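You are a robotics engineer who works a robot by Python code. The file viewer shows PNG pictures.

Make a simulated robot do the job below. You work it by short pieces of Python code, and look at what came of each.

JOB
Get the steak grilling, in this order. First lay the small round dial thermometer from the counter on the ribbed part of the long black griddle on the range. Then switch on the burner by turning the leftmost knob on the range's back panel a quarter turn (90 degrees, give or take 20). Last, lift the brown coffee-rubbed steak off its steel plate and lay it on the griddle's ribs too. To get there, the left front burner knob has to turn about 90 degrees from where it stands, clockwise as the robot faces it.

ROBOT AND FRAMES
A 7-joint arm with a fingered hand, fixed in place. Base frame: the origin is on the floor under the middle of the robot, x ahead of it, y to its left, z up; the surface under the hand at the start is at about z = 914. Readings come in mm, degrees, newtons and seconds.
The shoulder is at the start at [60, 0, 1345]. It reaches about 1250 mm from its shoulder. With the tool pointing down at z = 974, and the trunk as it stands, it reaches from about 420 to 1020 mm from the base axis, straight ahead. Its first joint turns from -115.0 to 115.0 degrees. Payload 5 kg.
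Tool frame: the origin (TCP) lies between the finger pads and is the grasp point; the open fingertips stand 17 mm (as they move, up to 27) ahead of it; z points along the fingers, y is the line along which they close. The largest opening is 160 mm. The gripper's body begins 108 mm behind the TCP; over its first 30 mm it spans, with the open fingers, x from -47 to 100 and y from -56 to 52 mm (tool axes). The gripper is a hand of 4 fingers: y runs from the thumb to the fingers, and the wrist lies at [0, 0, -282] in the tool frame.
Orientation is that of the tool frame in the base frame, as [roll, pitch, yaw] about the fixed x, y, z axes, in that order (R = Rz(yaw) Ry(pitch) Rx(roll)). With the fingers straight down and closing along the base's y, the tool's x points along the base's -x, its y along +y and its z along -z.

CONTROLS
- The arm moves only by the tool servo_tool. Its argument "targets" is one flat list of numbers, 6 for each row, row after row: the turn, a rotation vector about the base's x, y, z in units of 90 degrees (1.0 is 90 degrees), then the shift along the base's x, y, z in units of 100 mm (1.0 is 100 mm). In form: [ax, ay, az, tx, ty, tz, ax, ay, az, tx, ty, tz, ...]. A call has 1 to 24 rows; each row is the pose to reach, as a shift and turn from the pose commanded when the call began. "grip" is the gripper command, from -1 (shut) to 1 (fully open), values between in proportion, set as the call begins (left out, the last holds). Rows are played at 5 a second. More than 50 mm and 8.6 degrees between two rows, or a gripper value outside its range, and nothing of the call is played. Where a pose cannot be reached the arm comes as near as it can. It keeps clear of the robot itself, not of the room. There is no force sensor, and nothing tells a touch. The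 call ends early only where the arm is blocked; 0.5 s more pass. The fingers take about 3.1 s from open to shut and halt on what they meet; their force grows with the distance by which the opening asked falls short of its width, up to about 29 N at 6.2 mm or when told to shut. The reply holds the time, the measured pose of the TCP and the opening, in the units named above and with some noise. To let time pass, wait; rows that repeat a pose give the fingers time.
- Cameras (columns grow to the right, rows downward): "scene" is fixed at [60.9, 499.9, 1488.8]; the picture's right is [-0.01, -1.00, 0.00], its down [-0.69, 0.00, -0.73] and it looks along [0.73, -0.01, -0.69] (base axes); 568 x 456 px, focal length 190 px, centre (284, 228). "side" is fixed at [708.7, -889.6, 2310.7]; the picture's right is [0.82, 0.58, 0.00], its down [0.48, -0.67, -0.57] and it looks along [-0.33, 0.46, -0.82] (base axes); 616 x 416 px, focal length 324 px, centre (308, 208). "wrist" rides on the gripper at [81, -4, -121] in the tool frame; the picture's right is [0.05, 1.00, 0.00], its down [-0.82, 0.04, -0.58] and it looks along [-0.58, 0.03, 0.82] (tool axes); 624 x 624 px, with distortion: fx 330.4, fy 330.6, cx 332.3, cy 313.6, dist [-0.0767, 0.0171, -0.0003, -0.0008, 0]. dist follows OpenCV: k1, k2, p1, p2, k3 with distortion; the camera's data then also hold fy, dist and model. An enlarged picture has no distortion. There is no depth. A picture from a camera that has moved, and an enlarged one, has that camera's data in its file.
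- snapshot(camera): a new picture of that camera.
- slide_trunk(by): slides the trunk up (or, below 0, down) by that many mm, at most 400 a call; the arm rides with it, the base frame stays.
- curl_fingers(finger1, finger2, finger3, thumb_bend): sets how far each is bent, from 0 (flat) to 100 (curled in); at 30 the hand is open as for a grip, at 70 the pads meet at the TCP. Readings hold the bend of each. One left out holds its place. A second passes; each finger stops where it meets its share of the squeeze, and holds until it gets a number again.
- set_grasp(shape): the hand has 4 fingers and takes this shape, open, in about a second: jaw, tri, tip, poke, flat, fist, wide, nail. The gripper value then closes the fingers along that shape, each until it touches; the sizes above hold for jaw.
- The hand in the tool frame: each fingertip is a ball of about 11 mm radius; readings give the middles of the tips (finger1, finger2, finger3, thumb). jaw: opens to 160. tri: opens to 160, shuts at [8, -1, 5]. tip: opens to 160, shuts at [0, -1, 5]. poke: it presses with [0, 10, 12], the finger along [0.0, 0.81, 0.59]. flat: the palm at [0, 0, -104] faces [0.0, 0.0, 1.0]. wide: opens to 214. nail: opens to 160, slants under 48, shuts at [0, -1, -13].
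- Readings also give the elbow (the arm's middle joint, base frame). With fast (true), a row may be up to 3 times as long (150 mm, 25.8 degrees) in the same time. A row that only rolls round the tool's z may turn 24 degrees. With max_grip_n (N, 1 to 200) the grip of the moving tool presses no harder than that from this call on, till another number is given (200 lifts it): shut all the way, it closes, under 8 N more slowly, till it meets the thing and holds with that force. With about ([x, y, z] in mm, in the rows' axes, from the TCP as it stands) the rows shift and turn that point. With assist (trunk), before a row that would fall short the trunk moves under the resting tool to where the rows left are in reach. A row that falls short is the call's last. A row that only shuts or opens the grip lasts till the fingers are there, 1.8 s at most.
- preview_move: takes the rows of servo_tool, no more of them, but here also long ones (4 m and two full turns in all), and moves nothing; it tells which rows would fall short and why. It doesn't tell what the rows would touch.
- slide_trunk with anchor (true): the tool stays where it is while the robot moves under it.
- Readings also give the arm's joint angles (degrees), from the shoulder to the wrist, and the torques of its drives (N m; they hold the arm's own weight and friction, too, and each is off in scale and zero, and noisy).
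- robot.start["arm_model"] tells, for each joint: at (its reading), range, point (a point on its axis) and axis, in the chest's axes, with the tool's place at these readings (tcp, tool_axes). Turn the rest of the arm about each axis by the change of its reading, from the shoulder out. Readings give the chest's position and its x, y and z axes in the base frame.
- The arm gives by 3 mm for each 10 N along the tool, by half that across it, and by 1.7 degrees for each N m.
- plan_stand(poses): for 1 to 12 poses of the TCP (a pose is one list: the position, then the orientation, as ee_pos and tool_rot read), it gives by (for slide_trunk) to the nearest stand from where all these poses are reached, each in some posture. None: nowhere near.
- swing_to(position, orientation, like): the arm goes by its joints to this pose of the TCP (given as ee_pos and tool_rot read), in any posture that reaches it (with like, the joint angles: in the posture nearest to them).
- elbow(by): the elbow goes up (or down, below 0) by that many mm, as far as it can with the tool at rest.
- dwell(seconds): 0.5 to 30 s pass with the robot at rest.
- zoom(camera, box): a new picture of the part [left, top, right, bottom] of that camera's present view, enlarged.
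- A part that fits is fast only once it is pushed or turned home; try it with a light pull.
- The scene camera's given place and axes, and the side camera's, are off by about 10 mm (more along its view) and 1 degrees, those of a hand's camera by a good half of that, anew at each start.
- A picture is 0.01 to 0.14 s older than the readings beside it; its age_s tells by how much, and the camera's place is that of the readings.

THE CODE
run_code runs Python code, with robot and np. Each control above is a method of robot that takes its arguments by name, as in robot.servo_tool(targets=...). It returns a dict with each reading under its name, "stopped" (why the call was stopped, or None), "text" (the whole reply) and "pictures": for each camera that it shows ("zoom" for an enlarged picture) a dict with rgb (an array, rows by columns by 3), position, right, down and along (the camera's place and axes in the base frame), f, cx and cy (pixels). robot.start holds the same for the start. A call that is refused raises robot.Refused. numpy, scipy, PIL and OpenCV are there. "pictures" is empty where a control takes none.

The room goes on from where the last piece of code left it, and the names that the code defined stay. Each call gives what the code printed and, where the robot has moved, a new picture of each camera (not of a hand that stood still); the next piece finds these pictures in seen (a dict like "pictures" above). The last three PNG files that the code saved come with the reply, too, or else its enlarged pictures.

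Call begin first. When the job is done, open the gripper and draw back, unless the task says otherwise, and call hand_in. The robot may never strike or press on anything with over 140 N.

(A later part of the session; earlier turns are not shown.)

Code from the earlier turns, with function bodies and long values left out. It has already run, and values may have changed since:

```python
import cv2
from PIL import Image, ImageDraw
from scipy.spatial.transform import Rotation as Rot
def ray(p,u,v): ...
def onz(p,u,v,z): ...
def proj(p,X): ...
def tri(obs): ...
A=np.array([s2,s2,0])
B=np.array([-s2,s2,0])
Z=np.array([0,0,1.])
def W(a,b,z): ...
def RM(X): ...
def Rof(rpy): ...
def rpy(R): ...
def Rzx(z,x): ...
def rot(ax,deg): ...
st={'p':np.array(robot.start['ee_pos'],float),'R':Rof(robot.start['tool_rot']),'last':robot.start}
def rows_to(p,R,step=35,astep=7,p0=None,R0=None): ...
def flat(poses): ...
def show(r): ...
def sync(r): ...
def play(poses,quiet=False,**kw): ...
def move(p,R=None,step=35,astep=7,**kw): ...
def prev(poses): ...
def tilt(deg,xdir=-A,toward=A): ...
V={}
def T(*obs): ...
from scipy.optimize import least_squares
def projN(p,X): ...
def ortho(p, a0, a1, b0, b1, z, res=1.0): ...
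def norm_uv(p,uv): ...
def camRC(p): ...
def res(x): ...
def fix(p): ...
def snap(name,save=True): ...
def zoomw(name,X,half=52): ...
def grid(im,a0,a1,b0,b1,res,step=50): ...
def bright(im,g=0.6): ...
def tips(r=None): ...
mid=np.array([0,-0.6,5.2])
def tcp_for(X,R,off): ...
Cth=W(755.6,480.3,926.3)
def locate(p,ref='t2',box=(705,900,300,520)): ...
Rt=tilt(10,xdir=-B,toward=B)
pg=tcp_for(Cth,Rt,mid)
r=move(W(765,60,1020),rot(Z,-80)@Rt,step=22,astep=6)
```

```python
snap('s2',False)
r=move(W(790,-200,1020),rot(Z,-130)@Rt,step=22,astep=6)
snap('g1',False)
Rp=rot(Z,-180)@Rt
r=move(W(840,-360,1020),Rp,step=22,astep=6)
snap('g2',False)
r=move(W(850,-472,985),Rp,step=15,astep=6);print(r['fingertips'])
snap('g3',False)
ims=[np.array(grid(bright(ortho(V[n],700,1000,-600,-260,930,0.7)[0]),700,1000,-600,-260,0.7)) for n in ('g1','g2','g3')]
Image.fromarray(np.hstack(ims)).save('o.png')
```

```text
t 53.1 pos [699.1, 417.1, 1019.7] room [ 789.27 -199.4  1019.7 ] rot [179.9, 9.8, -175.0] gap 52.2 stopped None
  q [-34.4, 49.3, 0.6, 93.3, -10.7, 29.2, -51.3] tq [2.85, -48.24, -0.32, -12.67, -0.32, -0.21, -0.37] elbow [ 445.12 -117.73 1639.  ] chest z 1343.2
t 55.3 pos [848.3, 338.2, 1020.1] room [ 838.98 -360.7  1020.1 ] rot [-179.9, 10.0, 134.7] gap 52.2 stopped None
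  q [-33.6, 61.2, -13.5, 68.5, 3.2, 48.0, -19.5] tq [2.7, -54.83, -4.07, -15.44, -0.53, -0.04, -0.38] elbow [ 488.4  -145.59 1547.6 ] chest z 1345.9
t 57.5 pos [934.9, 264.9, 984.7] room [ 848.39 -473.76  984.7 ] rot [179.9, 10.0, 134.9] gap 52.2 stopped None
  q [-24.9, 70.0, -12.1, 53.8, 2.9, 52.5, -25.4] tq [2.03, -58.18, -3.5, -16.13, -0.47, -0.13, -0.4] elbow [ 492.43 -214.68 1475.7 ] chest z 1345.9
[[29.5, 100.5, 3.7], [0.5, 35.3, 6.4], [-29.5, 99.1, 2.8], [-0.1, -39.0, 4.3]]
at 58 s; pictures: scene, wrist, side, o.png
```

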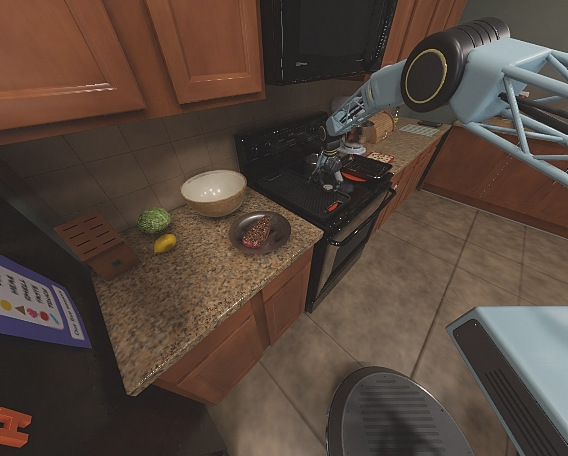

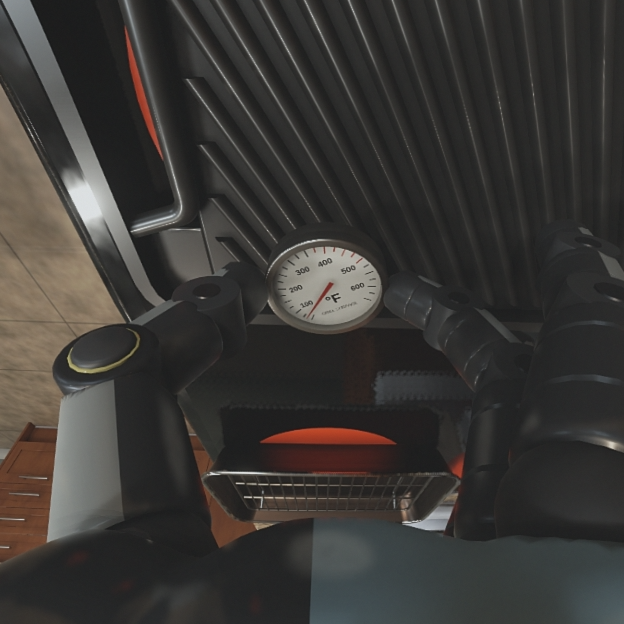

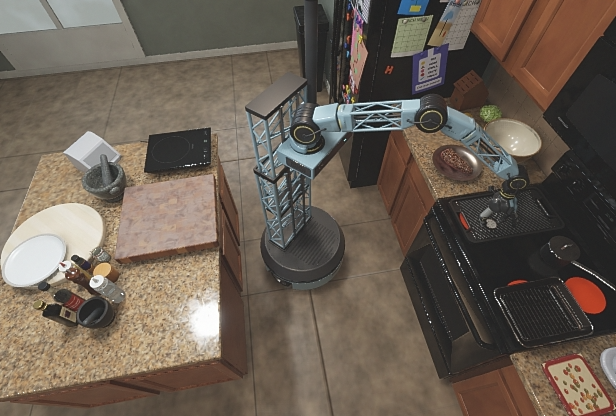

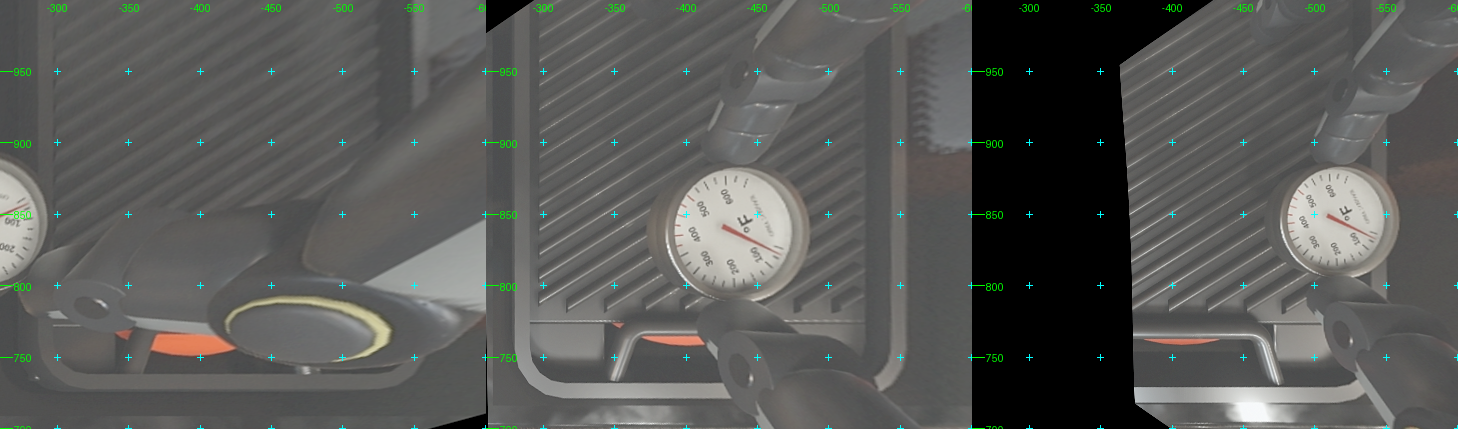

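```python
def hp(im):
    g=cv2.cvtColor(im,cv2.COLOR_RGB2GRAY).astype(np.float32);g=np.log(g+10)
    return g-cv2.GaussianBlur(g,(0,0),8)
for pair,box in ((('g2','w0'),(780,950,-370,-290)),(('g3','w0'),(780,900,-465,-385)),(('g2','k2'),(780,950,-370,-290)),(('g3','k2'),(780,900,-465,-385))):
    out=[]
    for z in range(918,942,2):
        a=hp(ortho(V[pair[0]],*box,z,0.5)[0]);b=hp(ortho(V[pair[1]],*box,z,0.5)[0])
        out.append((z,round(float(np.corrcoef(a.ravel(),b.ravel())[0,1]),2)))
    print(pair,out)
ims=[np.array(grid(bright(ortho(V[n],750,850,-540,-280,928,0.25)[0]),750,850,-540,-280,0.25,step=20)) for n in ('k2','g2','g3')]
Image.fromarray(np.vstack(ims)).save('o.png')
```

```text
('g2', 'w0') [(918, -0.25), (920, -0.3), (922, -0.22), (924, -0.04), (926, 0.25), (928, 0.6), (930, 0.7), (932, 0.42), (934, 0.09), (936, -0.05), (938, -0.06), (940, -0.05)]
('g3', 'w0') [(918, -0.35), (920, -0.38), (922, -0.32), (924, -0.16), (926, 0.09), (928, 0.41), (930, 0.69), (932, 0.66), (934, 0.38), (936, 0.1), (938, -0.07), (940, -0.1)]
('g2', 'k2') [(918, 0.21), (920, 0.33), (922, 0.46), (924, 0.56), (926, 0.65), (928, 0.69), (930, 0.65), (932, 0.55), (934, 0.42), (936, 0.3), (938, 0.17), (940, 0.04)]
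('g3', 'k2') [(918, 0.46), (920, 0.51), (922, 0.56), (924, 0.62), (926, 0.68), (928, 0.73), (930, 0.76), (932, 0.76), (934, 0.75), (936, 0.7), (938, 0.64), (940, 0.58)]
at 58 s; pictures: o.png
```

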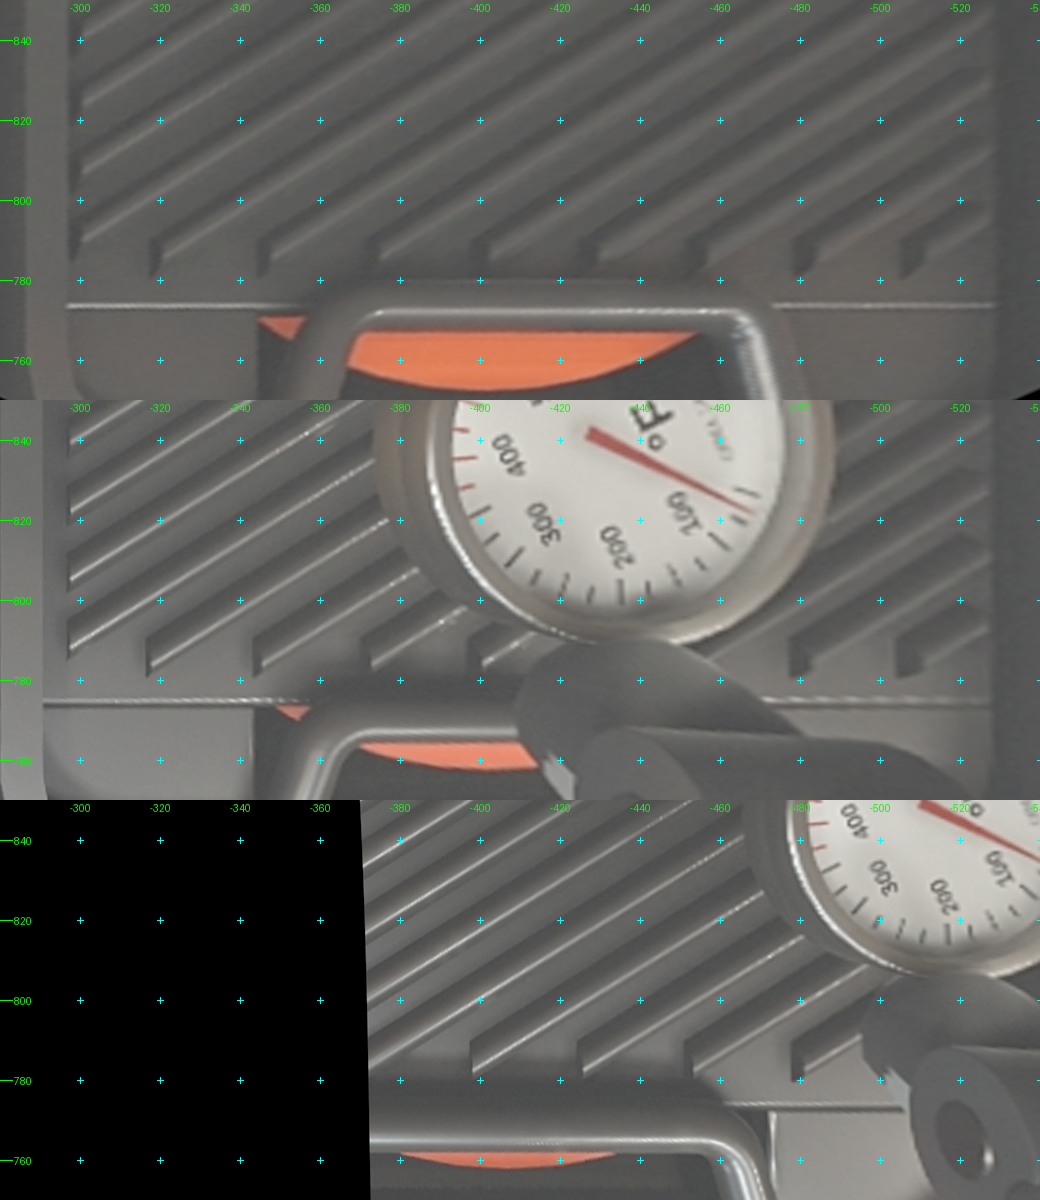

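```python
r=move(W(850,-474,960),Rp,step=8)
r=robot.dwell(seconds=0.5);t0=np.array(r['joint torques'])
for zz in (957,955,953.5,952,950.5,949,947.5):
    move(W(850,-474,zz),Rp,quiet=True);r=robot.dwell(seconds=0.5)
    dt=np.array(r['joint torques'])-t0
    print(zz,r['ee_pos'][2],dt,r['finger_gap'])
    if dt[1]>1.8 and dt[3]>0.7: break
z=zoomw('g4z',W(850,-474,940),150)
```

```text
t 58.8 pos [937.5, 264.9, 960.1] room [ 850.23 -475.6   960.1 ] rot [179.9, 10.1, 134.9] gap 52.2 stopped None
  q [-24.7, 72.4, -11.9, 52.2, 2.8, 51.7, -25.2] tq [1.96, -58.62, -3.07, -15.56, -0.4, -0.04, -0.45] elbow [ 498.44 -221.4  1459.4 ] chest z 1345.9
957 958.4 [ 0.14  0.61 -0.36  0.03 -0.06  0.   -0.02] 52.2
955 955.6 [ 0.17  0.23 -0.4   0.06  0.06  0.06  0.02] 52.2
953.5 954.8 [ 0.07  0.13 -0.35 -0.21  0.01  0.04  0.07] 52.2
952 953.1 [-0.44  1.73 -0.33  0.87  0.11  0.1   0.  ] 52.2
950.5 951.3 [ 0.88  3.4  -0.01  2.29 -0.04  0.26 -0.02] 52.3
at 64 s; pictures: scene, wrist, side, g4z.png
```

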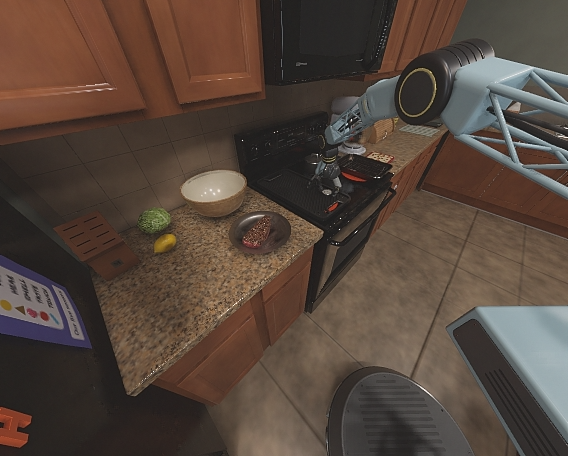

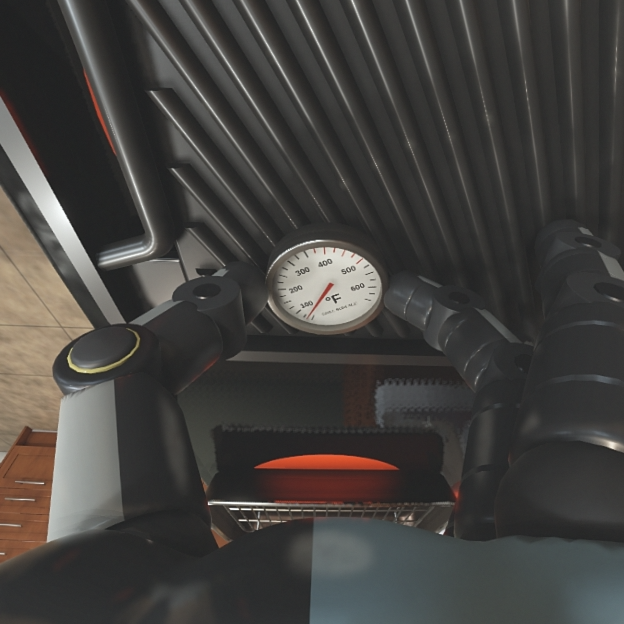

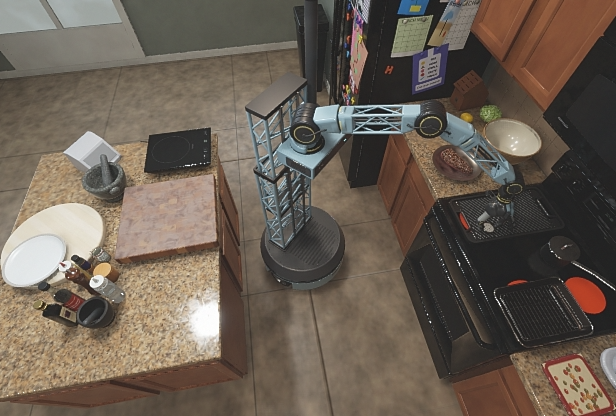

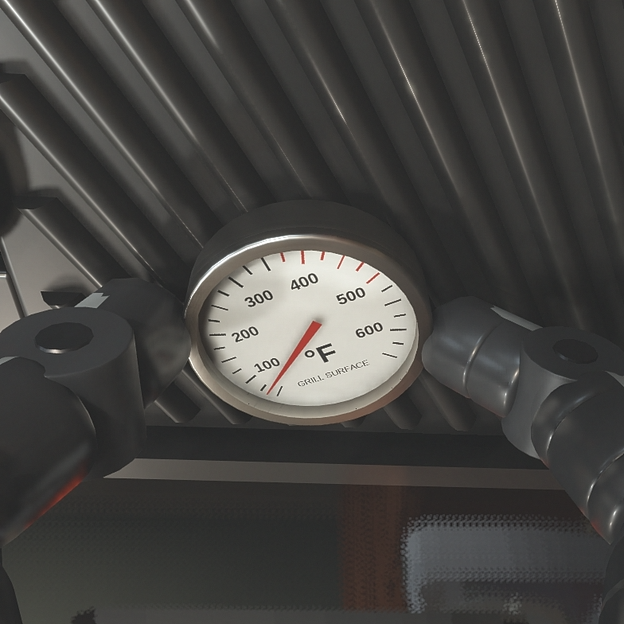

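```python
move(W(850,-474,951.7),Rp,quiet=True)
r=robot.servo_tool(targets=[0]*6*6,grip=-0.05);r=robot.dwell(seconds=0.7);show(r);print(r['fingertips'])
r=move(W(850,-474,975),Rp,step=6)
r=move(W(840,-450,1060),Rp,step=20)
z=zoomw('g5z',W(850,-474,940),130)
```

```text
t 68.0 pos [937.0, 266.5, 952.8] room [ 851.   -474.12  952.8 ] rot [179.8, 10.0, 134.9] gap 76.1 stopped None
  q [-24.6, 72.9, -11.8, 52.1, 2.8, 51.1, -25.1] tq [3.06, -57.04, -2.69, -14.2, -0.42, 0.17, -0.47] elbow [ 496.53 -221.32 1453.1 ] chest z 1345.9
[[29.7, 124.5, -14.9], [-0.7, 48.0, 5.4], [-29.4, 125.8, -15.5], [0.5, -50.7, 4.5]]
t 69.4 pos [937.0, 265.6, 976.3] room [ 850.37 -474.75  976.3 ] rot [179.9, 10.0, 134.9] gap 76.1 stopped None
  q [-24.7, 71.1, -11.8, 52.7, 2.6, 52.4, -25.2] tq [2.03, -57.39, -2.87, -16.63, -0.42, 0.16, -0.27] elbow [ 492.43 -217.93 1466.9 ] chest z 1345.8
t 70.9 pos [912.3, 275.4, 1060.3] room [ 839.83 -450.36 1060.3 ] rot [179.9, 10.0, 134.9] gap 76.1 stopped None
  q [-27.1, 61.9, -13.2, 60.6, 3.0, 53.9, -25.4] tq [2.1, -55.59, -3.09, -16.83, -0.45, 0.08, -0.31] elbow [ 477.01 -194.03 1544.3 ] chest z 1343.2
at 71 s; pictures: scene, wrist, side, g5z.png
```

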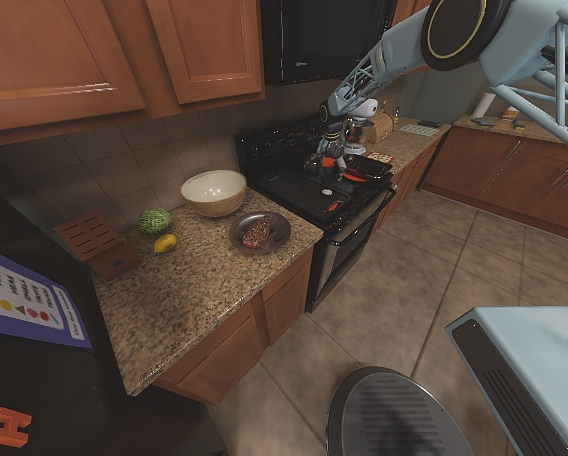

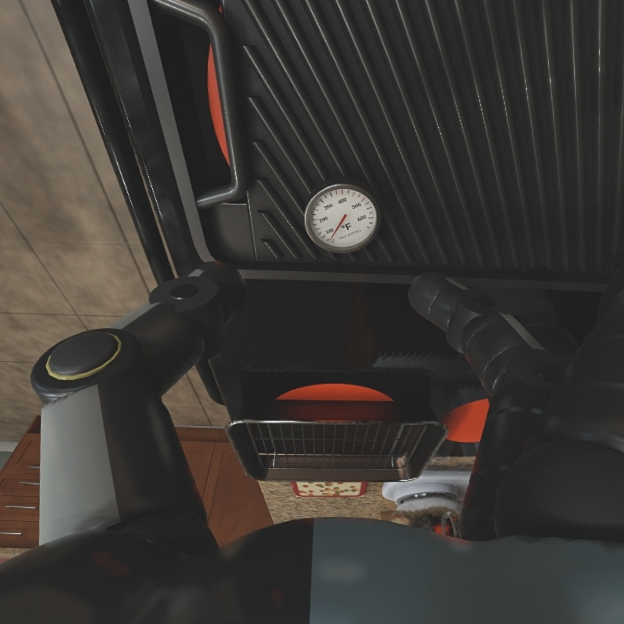

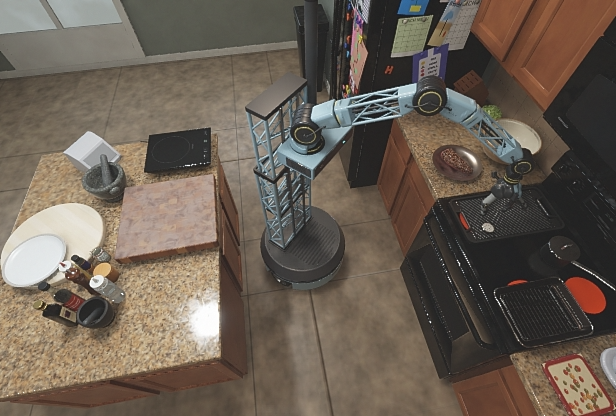

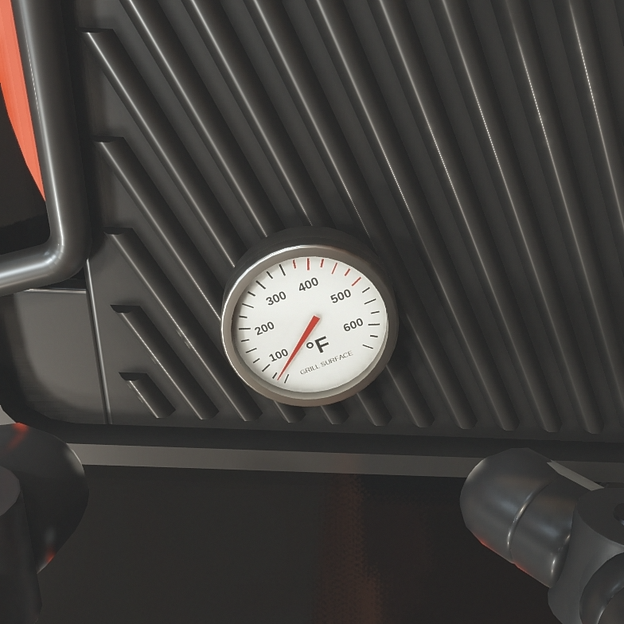

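```python
AM=robot.start['arm_model'];q0=np.array(AM['at']);PT=np.array(AM['point']);AX=np.array(AM['axis']);RG=np.array(AM['range'])
def fk(q,cz):
    R=np.eye(3);t=np.zeros(3);pts=[]
    for i in range(7):
        pts.append(R@PT[i]+t)
        Ri=rot(AX[i],q[i]-q0[i]);t=R@(PT[i]-Ri@PT[i])+t;R=R@Ri
    c=np.array([0,0,cz])
    return R@np.array(AM['tcp'])+t+c,R@np.array(AM['tool_axes']).T,np.array(pts)+c
r=st['last'];p,R,pts=fk(r['joint angles'],r['chest position'][2]);print(p,rpy(R),r['ee_pos'],r['tool_rot'])
def ik(p,R,cz,qi,w3=0.02):
    def f(q):
        a,b,_=fk(q,cz);return np.r_[a-p,Rot.from_matrix(b@R.T).as_rotvec()*300,w3*(q[2]-qi[2])]
    s=least_squares(f,np.clip(qi,RG[:,0]+1,RG[:,1]-1),bounds=(RG[:,0],RG[:,1]));return s.x,np.linalg.norm(s.fun[:6])
Rk0=Rzx(A,-Z)
for cz in (1110,1150,1200):
  for a in (1000,1221):
    for qi in ([-30,70,0,30,-50,-20,-40],[-30,70,0,30,130,20,140],[-30,70,0,30,-130,20,40],[-30,70,0,30,50,-20,-140]):
        q,e=ik(W(a,-310.5,1108),Rk0,cz,np.array(qi,float));print(cz,a,q,round(e,2))
    print()
```

```text
[ 911.58  274.3  1061.81] [179.82  10.12 134.93] [912.3, 275.4, 1060.3] [179.9, 10.0, 134.9]
1110 1000 [-23.38  46.15   0.    92.4  -27.87 -52.01 -71.98] 0.0
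1110 1000 [-23.39  46.15   0.    92.42 152.14  52.02 108.  ] 0.0
1110 1000 [  18.57  104.99  105.84   92.4  -164.     29.06  -34.41] 0.03
1110 1000 [-23.38  46.15   0.    92.4  -27.87 -52.01 -71.98] 0.0

1110 1221 [-28.37  71.99  -0.    37.81 -41.42 -25.63 -51.51] 0.0
1110 1221 [-28.38  71.98   0.    37.84 138.61  25.64 128.46] 0.0
1110 1221 [ -10.26   91.18   93.22   37.81 -164.      3.18  -19.31] 0.03
1110 1221 [-28.37  71.99   0.    37.81 -41.42 -25.63 -51.51] 0.0

1150 1000 [-23.38  49.4    0.    92.18 -26.84 -54.7  -73.72] 0.0
1150 1000 [-23.39  49.4    0.    92.2  153.18  54.71 106.27] 0.0
1150 1000 [  17.54  112.18  109.49   92.18 -164.     28.64  -42.42] 0.03
1150 1000 [-23.38  49.4    0.    92.18 -26.84 -54.7  -73.72] 0.0

1150 1221 [-28.37  74.66  -0.    37.34 -38.59 -27.31 -54.68] 0.0
1150 1221 [-28.38  74.66   0.    37.36 141.44  27.33 125.29] 0.0
1150 1221 [ -10.7    95.84   99.77   37.33 -164.      2.71  -27.34] 0.04
1150 1221 [-28.37  74.66   0.    37.34 -38.59 -27.31 -54.68] 0.0

1200 1000 [-23.38  53.7    0.    91.34 -25.81 -57.8  -75.56] 0.0
1200 1000 [-23.39  53.7    0.    91.36 154.2   57.81 104.43] 0.0
1200 1000 [  16.28  119.82  113.17   91.34 -164.     27.1   -50.82] 0.03
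1200 1000 [-23.38  53.7    0.    91.34 -25.81 -57.8  -75.56] 0.0

1200 1221 [-28.37  78.61  -0.    35.46 -36.24 -28.95 -57.34] 0.0
1200 1221 [-28.38  78.6    0.    35.48 143.78  28.97 122.64] 0.0
1200 1221 [-28.07  94.76   0.49   2.   -69.56 -19.27 -21.95] 19.77
1200 1221 [-28.37  78.61   0.    35.46 -36.24 -28.95 -57.34] 0.0
at 71 s; pictures: none, as the robot has not moved
```

```python
r=move(W(770,-330,1160),tilt(15),step=30)
qn=np.array(r['joint angles']);cz=r['chest position'][2]
pk=W(860,-310,1190)
q,e=ik(pk,Rk0,cz,np.array([-23,45,0,100,-25,-60,-75.]));print(q,e)
for s in np.linspace(0,1,6):
    p,R,pts=fk(qn+(q-qn)*s,cz);print(RM(p),RM(pts[5]),RM(pts[3]))
print(rpy(Rk0),np.abs(Rof(rpy(Rk0))-Rk0).max())
```

```text
t 74.0 pos [778.7, 311.1, 1160.1] room [ 770.6  -330.64 1160.1 ] rot [179.9, 15.1, -135.3] gap 76.1 stopped None
  q [-7.5, 39.9, 19.6, 93.6, -11.4, 34.6, -104.8] tq [2.44, -44.88, 5.5, -14.84, 0.18, -0.14, -0.32] elbow [ 331.21 -242.68 1701.5 ] chest z 1344.4
[-18.49  52.12  -0.   110.53 -27.6  -74.51 -82.07] 9.738073316319434e-12
[ 770.31 -331.22 1160.84] [ 696.69 -330.89 1432.74] [ 329.75 -245.   1701.42]
[ 820.22 -356.65 1131.9 ] [ 682.08 -328.13 1375.74] [ 348.38 -245.11 1685.51]
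[ 858.02 -367.48 1124.23] [ 662.46 -324.26 1322.33] [ 366.68 -243.65 1669.05]
[ 879.66 -361.7  1134.22] [ 638.25 -319.7  1273.2 ] [ 384.53 -240.66 1652.12]
[ 881.25 -340.93 1157.58] [ 609.99 -314.82 1228.93] [ 401.83 -236.19 1634.74]
[ 860. -310. 1190.] [ 578.3  -309.94 1190.  ] [ 418.47 -230.28 1616.98]
[-45.  90.   0.] 2.220446049250313e-16
at 74 s; pictures: scene, wrist, side
```

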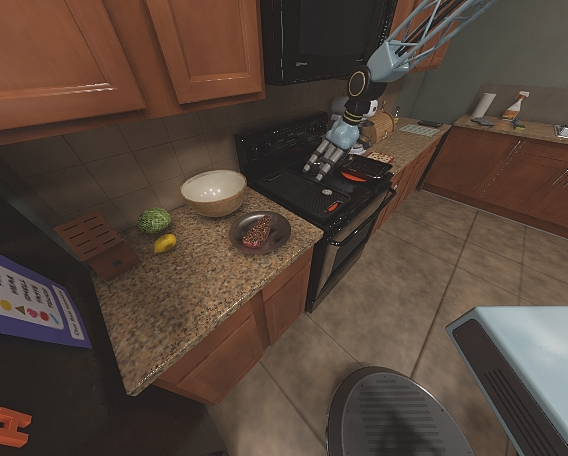

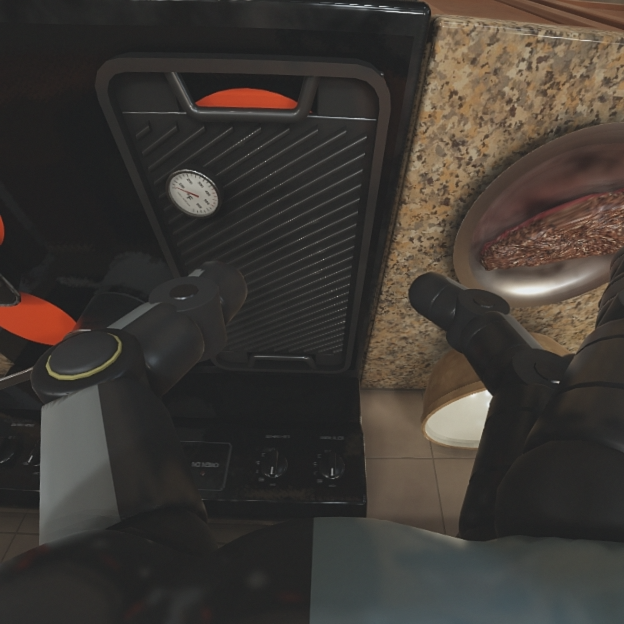

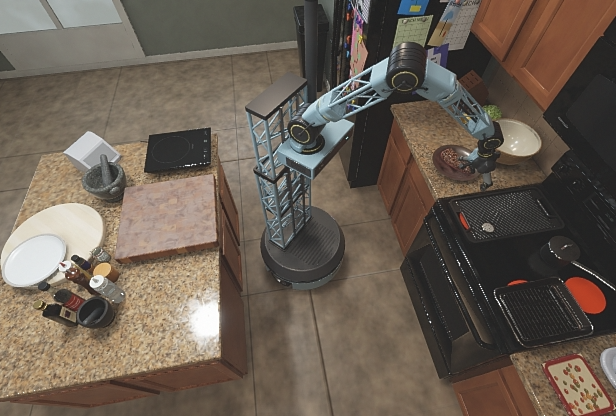

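```python
import warnings;warnings.filterwarnings('ignore')
snap('g6',False)
r=robot.swing_to(position=[float(x) for x in pk],orientation=[-45.,90.,0.],like=[float(x) for x in q]);show(r);sync(r)
r=robot.slide_trunk(by=-190,anchor=True);show(r);sync(r)
r=robot.set_grasp(shape='tri');print(r['finger_gap'],r['bend'],r['fingertips'])
for g in (-0.4,-0.85,-0.45):
    r=robot.servo_tool(targets=[0]*6,grip=g,max_grip_n=15);r=robot.dwell(seconds=1.5);print(g,r['finger_gap'],r['bend'],r['fingertips'])
st['last']=r
```

```text
t 78.7 pos [828.1, 388.1, 1190.2] room [ 859.98 -311.13 1190.2 ] rot [-134.5, 89.9, -89.5] gap 76.1 stopped None
  q [-18.9, 52.1, -0.6, 110.6, -27.5, -74.7, -81.7] tq [2.26, -45.74, 1.64, -8.12, 0.33, -2.01, -0.33] elbow [ 418.32 -228.68 1617.6 ] chest z 1344.3
t 82.0 pos [828.5, 388.7, 1191.0] room [ 860.69 -310.99 1191.  ] rot [-105.4, 89.9, -60.5] gap 76.1 stopped None
  q [-18.9, 33.1, -0.6, 113.4, -31.0, -60.6, -73.3] tq [1.93, -39.4, 0.43, -13.07, 0.71, -1.94, -0.28] elbow [ 319.54 -179.25 1551.5 ] chest z 1156.7
159.8 [29.0, 31.0, 1.0, 31.0] [[29.9, 91.0, 5.6], [-0.2, 89.0, 7.4], [-29.4, 125.8, -15.5], [0.0, -90.5, 4.7]]
-0.4 49.1 [58.0, 58.0, 1.0, 57.0] [[30.2, 34.6, 5.8], [-0.1, 33.5, 6.7], [-29.7, 124.7, -14.5], [0.5, -36.8, 3.6]]
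-0.85 11.8 [67.0, 67.0, 2.0, 67.0] [[29.1, 17.3, 5.5], [0.1, 16.6, 5.5], [-30.4, 125.0, -15.0], [-1.1, -18.4, 4.1]]
-0.45 43.2 [59.0, 59.0, 2.0, 59.0] [[29.4, 33.0, 6.3], [-0.2, 31.8, 6.5], [-30.4, 125.0, -15.0], [0.1, -35.1, 3.5]]
at 93 s; pictures: scene, wrist, side
```

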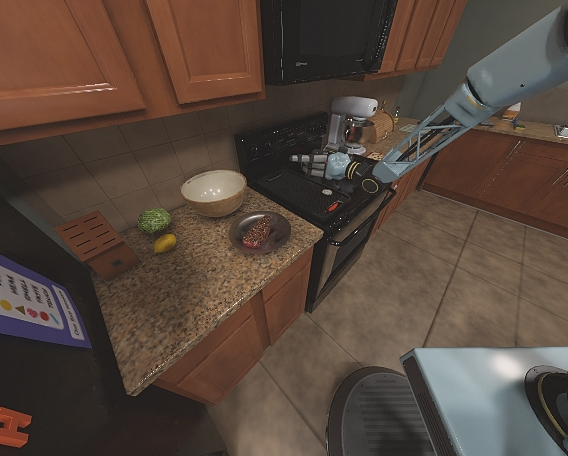

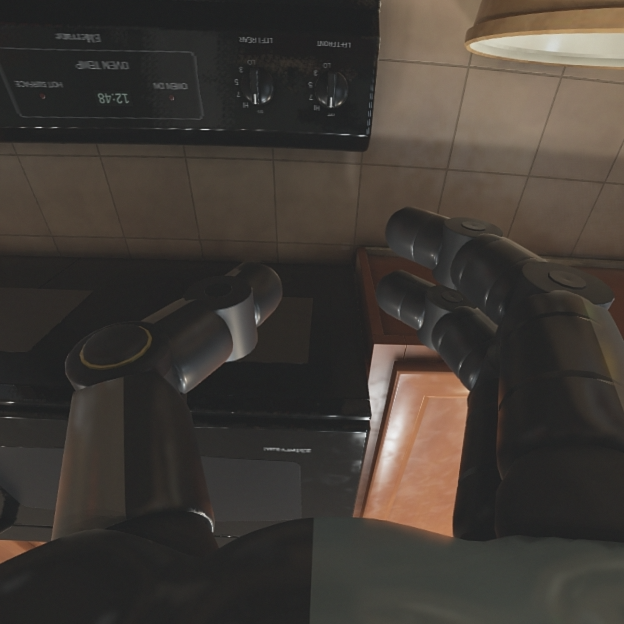

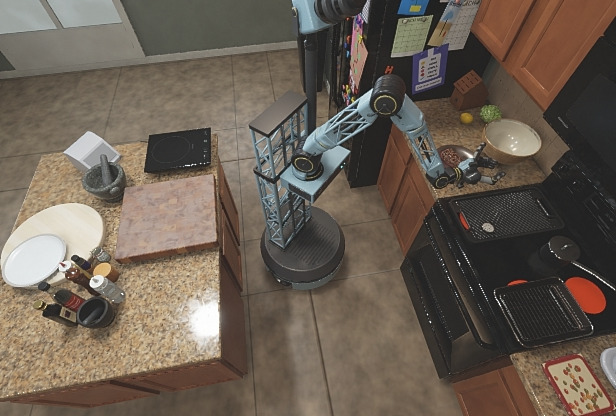

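```python
r=robot.set_grasp(shape='jaw')
r=robot.servo_tool(targets=[0]*6,grip=-0.45);r=robot.dwell(seconds=1.0);print(r['finger_gap'],r['fingertips'])
K=W(1225,-310.5,1108)
prev(rows_to(W(1221,-310.5,1094),Rk0,step=30))
r=move(W(1060,-310.5,1094),Rk0,step=25)
zoomw('k3z',K,60)
r=move(W(1150,-310.5,1094),Rk0,step=20)
zoomw('k4z',K,90)
```

```text
43.8 [[29.7, 32.2, 6.2], [0.3, 32.1, 6.0], [-30.2, 31.8, 6.5], [-0.7, -35.0, 3.9]]
every row is in reach
fingertips at the last pose, as now bent (base frame): [[1063.0, 671.0, 1063.0], [1063.0, 671.0, 1093.0], [1063.0, 671.0, 1123.0], [1109.0, 622.0, 1093.0]]
t 100.0 pos [969.6, 532.3, 1093.1] room [1062.   -309.22 1093.1 ] rot [-80.0, 89.9, -34.9] gap 43.8 stopped None
  q [-24.6, 56.0, 0.8, 81.0, -26.6, -49.9, -73.0] tq [1.9, -53.07, 1.23, -15.34, 0.56, -1.89, -0.35] elbow [ 453.96 -193.75 1400.  ] chest z 1156.8
t 101.5 pos [1032.1, 593.4, 1092.5] room [1149.4  -310.21 1092.5 ] rot [-129.3, 89.8, -84.0] gap 43.8 stopped None
  q [-26.4, 64.8, 1.3, 61.5, -29.1, -39.6, -68.1] tq [2.18, -59.01, 1.28, -18.05, 0.67, -1.84, -0.37] elbow [ 488.54 -189.29 1329.8 ] chest z 1156.8
at 102 s; pictures: scene, wrist, side, k3z.png, k4z.png
```

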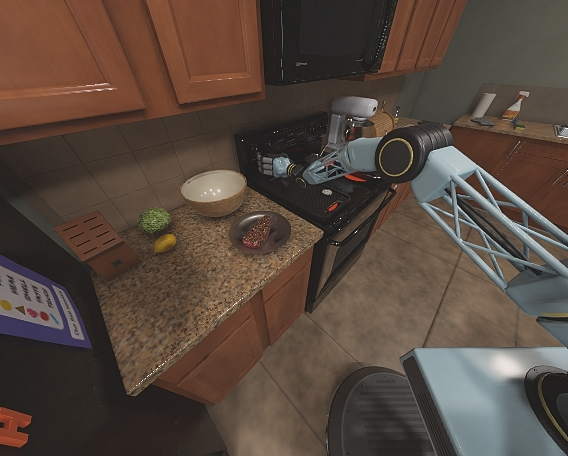

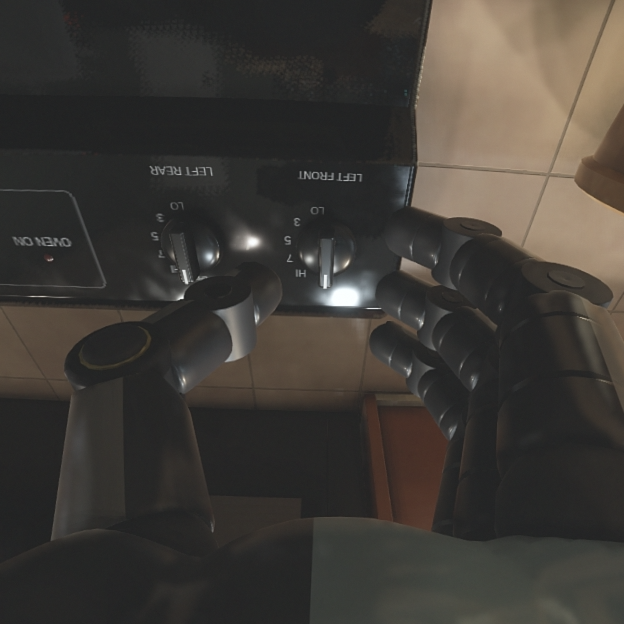

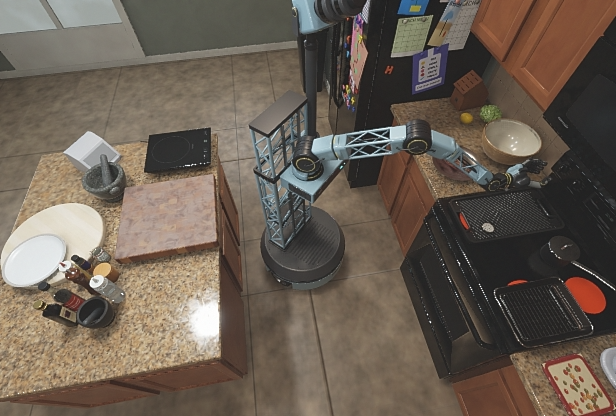

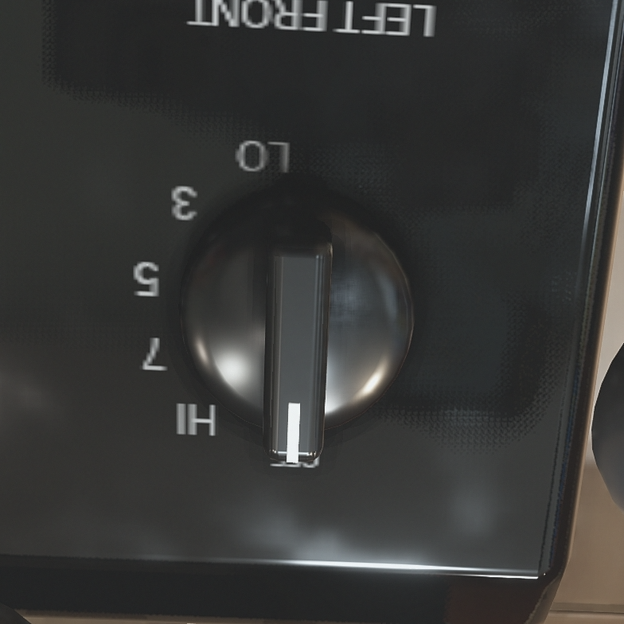

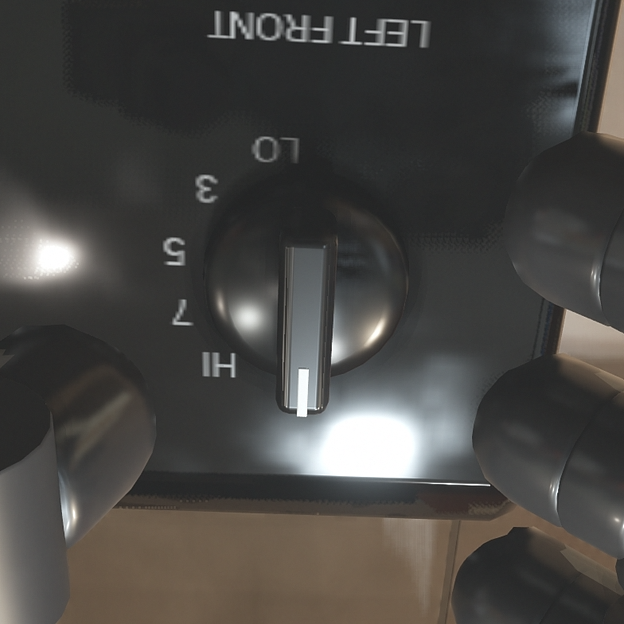

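```python
print('mark top',T(('k1z',389,352),('k2z',323,362),('k3z',292.5,462),('k4z',302,416)))
print('mark bottom',T(('k1z',389,325),('k2z',323.5,334),('k3z',294,403),('k4z',304,369)))
print('5',T(('k1z',310,310),('k2z',282.5,322.5),('k3z',146.5,279),('k4z',174,251)))
print('3',T(('k1z',326,278),('k2z',298.5,288),('k3z',184,203),('k4z',206.5,188)))
print('7',T(('k1z',314,343),('k2z',285,356),('k3z',154,354),('k4z',182,312)))
def ona(p,u,v,a):
    o,d=ray(p,u,v);return RM(o+d*(a-o@A)/(d@A))
for n,pts in (('k3z',[(302,247),(294,460),(270,350),(327,350)]),('k4z',[(308,240),(302,414),(280,330),(333,330)])):
    print(n,[ona(V[n],*q,1219.5) for q in pts])
print('skirt',[ona(V['k4z'],*q,1241) for q in [(204,272),(409,275)]],[ona(V['k3z'],*q,1241) for q in [(180,308),(414,312)]])
for z in (1030,1050,1070):
    print('bowl rim',z,[RM(onz(V['s1'],*q,z)) for q in [(218,462),(428,466),(322,412)]],RM(onz(V['g6'],421,425,z)),RM(onz(V['k2'],426,315,z)))
```

```text
mark top (array([1221.17, -312.09, 1130.46]), [1.8, 0.9, 2.4, 1.9])
mark bottom (array([1221.29, -311.97, 1119.58]), [2.1, 0.9, 2.4, 1.9])
5 (array([1247.43, -340.07, 1106.86]), [2.1, 0.9, 2.5, 2.1])
3 (array([1247.46, -333.09, 1092.95]), [2.0, 1.0, 2.5, 2.1])
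7 (array([1247.23, -338.74, 1120.81]), [2.1, 0.8, 2.6, 2.1])
k3z [array([1219.5 , -313.29, 1093.81]), array([1219.5 , -313.29, 1131.4 ]), array([1219.5 , -318.15, 1111.51]), array([1219.5 , -308.3 , 1111.06])]
k4z [array([1219.5 , -312.26, 1089.68]), array([1219.5 , -312.18, 1126.74]), array([1219.5 , -317.02, 1108.13]), array([1219.5 , -306.8 , 1107.71])]
skirt [array([1241.  , -333.37, 1106.22]), array([1241.  , -290.85, 1105.13])] [array([1241.  , -335.13, 1111.86]), array([1241.  , -292.21, 1110.64])]
bowl rim 1030 [array([1183.78, -171.62, 1030.  ]), array([1179.66,  143.68, 1030.  ]), array([1057.36,  -20.09, 1030.  ])] [1258.08 -141.68 1030.  ] [1185.98 -162.28 1030.  ]
bowl rim 1050 [array([1148.95, -160.55, 1050.  ]), array([1145.14,  131.15, 1050.  ]), array([1032.  ,  -20.37, 1050.  ])] [1206.53 -158.16 1050.  ] [1141.63 -157.9  1050.  ]
bowl rim 1070 [array([1114.12, -149.48, 1070.  ]), array([1110.63,  118.61, 1070.  ]), array([1006.63,  -20.64, 1070.  ])] [1154.98 -174.64 1070.  ] [1097.28 -153.51 1070.  ]
at 102 s; pictures: none, as the robot has not moved
```

```python
Kc=W(1227.5,-312,1107)
offk=np.array([-15,-0.5,6.0])
r=move(tcp_for(Kc-A*28,Rk0,offk),Rk0,step=12);r=robot.dwell(seconds=0.5);print(tips(r))
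z=zoomw('k5z',Kc,130)
def draw_knob(z,name,ang=0,c=None):
    c=RM(Kc) if c is None else c
    I=Image.fromarray(z['rgb']);d=ImageDraw.Draw(I)
    Rr=rot(A,ang)
    pts=[tuple(proj(z,W(1220.5,c[1],c[2])+Rr@(u*B+v*Z))) for u,v in((-5,-19),(5,-19),(5,19),(-5,19),(-5,-19))];d.line(pts,fill=(0,255,0))
    pts=[tuple(proj(z,W(1244,c[1],c[2])+21.5*(np.cos(t)*B+np.sin(t)*Z))) for t in np.linspace(0,2*np.pi,40)];d.line(pts,fill=(0,255,255))
    I.save(name)
draw_knob(z,'k5z.png')
```

```text
t 102.8 pos [1062.8, 624.4, 1092.7] room [1193.03 -310.   1092.7 ] rot [-123.0, 89.8, -78.0] gap 43.8 stopped None
  q [-27.1, 70.9, 1.8, 48.4, -33.0, -33.2, -63.3] tq [2.64, -60.02, 1.74, -19.08, 0.63, -1.73, -0.39] elbow [ 502.82 -189.15 1281.6 ] chest z 1156.8
[[1199.62 -277.98 1062.65]
 [1199.45 -278.04 1092.05]
 [1199.99 -278.29 1122.55]
 [1197.36 -345.14 1093.15]]
at 103 s; pictures: scene, wrist, side, k5z.png
```

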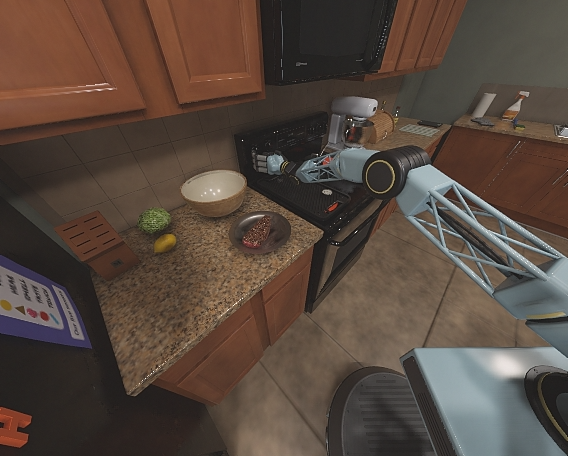

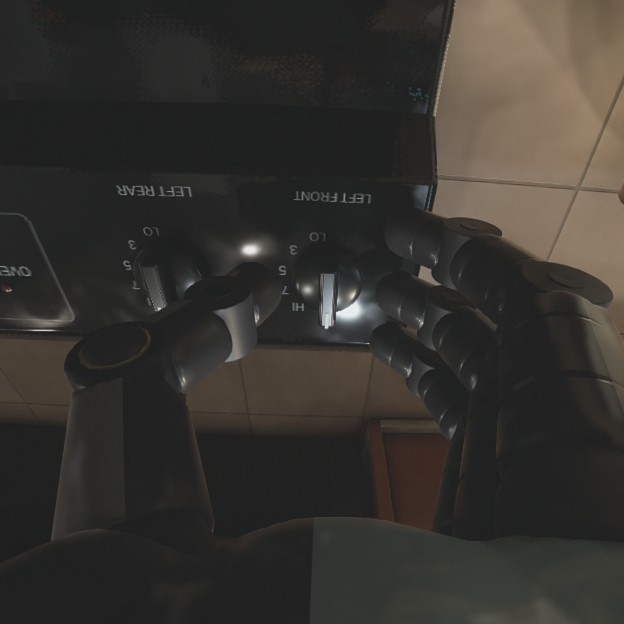

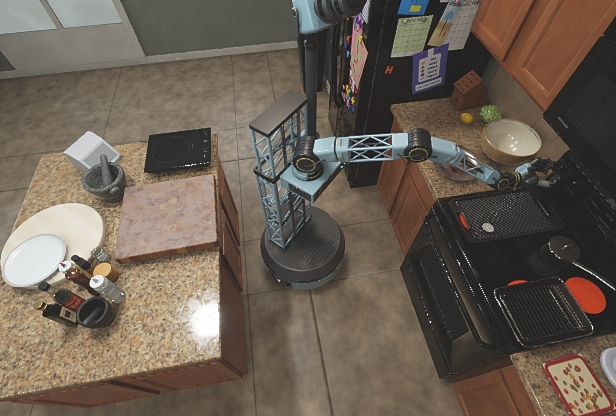

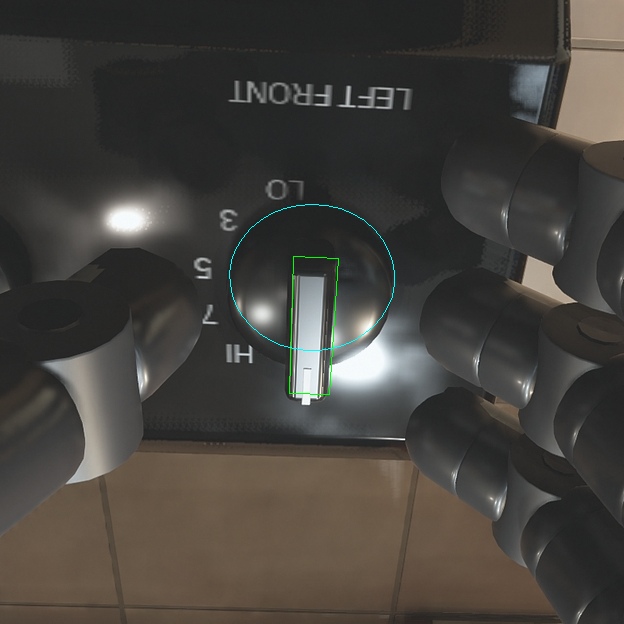

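```python
print('mark top',T(('k3z',292.5,462),('k4z',302,416),('k5z',306,404)),T(('k1z',389,352),('k2z',323,362),('k5z',306,404)))
print('5',T(('k3z',146.5,279),('k4z',174,251),('k5z',202,268)),T(('k1z',310,310),('k2z',282.5,322.5),('k5z',202,268)))
print([ona(V['k5z'],*q,1219.5) for q in [(311,270),(306,402),(288,340),(331,340)]], ona(V['k5z'],202,268,1245.5))
z=zoomw('k5b',Kc,150)
I=Image.fromarray(bright(z['rgb']));d=ImageDraw.Draw(I)
for t,rad in zip(tips(r),(11,11,11,13)):
    u,v=proj(z,W(*t));d.ellipse([u-2,v-2,u+2,v+2],fill=(0,255,0))
    rr=rad*z['f']/((W(*t)-z['position'])@z['along']);d.ellipse([u-rr,v-rr,u+rr,v+rr],outline=(0,255,0))
I.save('k5b.png')
```

```text
mark top (array([1229.8 , -312.69, 1135.23]), [1.1, 1.7, 0.9]) (array([1221.27, -311.77, 1130.24]), [1.6, 0.8, 1.0])
5 (array([1260.82, -342.53, 1112.09]), [0.9, 1.9, 1.0]) (array([1247.49, -339.8 , 1106.67]), [2.0, 0.8, 1.4])
[array([1219.5 , -312.98, 1090.65]), array([1219.5 , -312.72, 1127.73]), array([1219.5 , -317.66, 1109.44]), array([1219.5 , -307.49, 1109.  ])] [1245.5  -340.8  1105.02]
at 103 s; pictures: k5b.png
```

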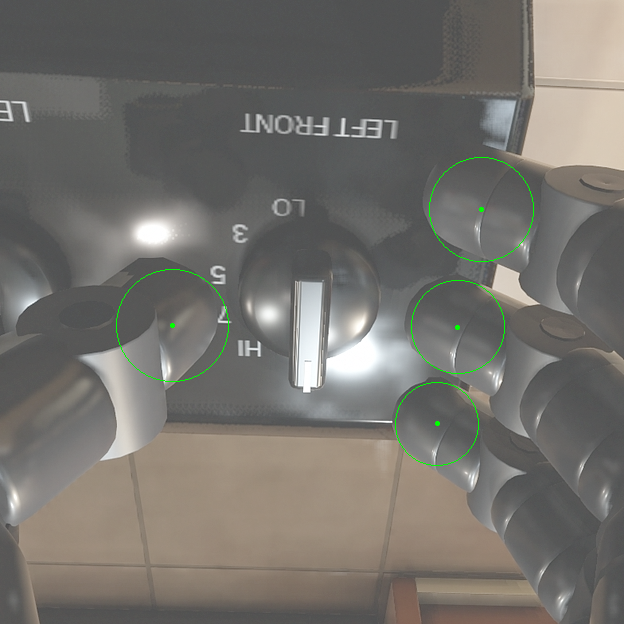

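```python
Kc=W(1228.5,-312.5,1110.3)
r=move(tcp_for(Kc-A*25,Rk0,offk),Rk0,step=12,quiet=True);r=robot.dwell(seconds=0.5);t0=np.array(r['joint torques'])
r=move(tcp_for(Kc,Rk0,offk),Rk0,step=5);r=robot.dwell(seconds=0.5);print(tips(r),np.array(r['joint torques'])-t0)
z=zoomw('k6z',Kc,130);draw_knob(z,'k6z.png')
zs=robot.zoom(camera='side',box=[520,130,600,200])['pictures']['zoom'];Image.fromarray(bright(zs['rgb'])).save('sd.png')
```

```text
t 105.9 pos [1083.5, 643.8, 1095.6] room [1221.39 -310.91 1095.6 ] rot [-123.7, 89.9, -78.7] gap 43.8 stopped None
  q [-27.7, 76.1, 2.0, 36.7, -38.7, -27.6, -56.8] tq [2.49, -61.47, 1.99, -19.87, 0.67, -1.71, -0.3] elbow [ 513.15 -188.16 1233.7 ] chest z 1156.8
[[1227.56 -278.76 1065.35]
 [1227.39 -278.82 1094.75]
 [1227.92 -279.07 1125.25]
 [1225.29 -345.91 1095.85]] [-0.03 -0.54  0.88 -0.85  0.06  0.08 -0.02]
at 106 s; pictures: scene, wrist, side, k6z.png, sd.png
```

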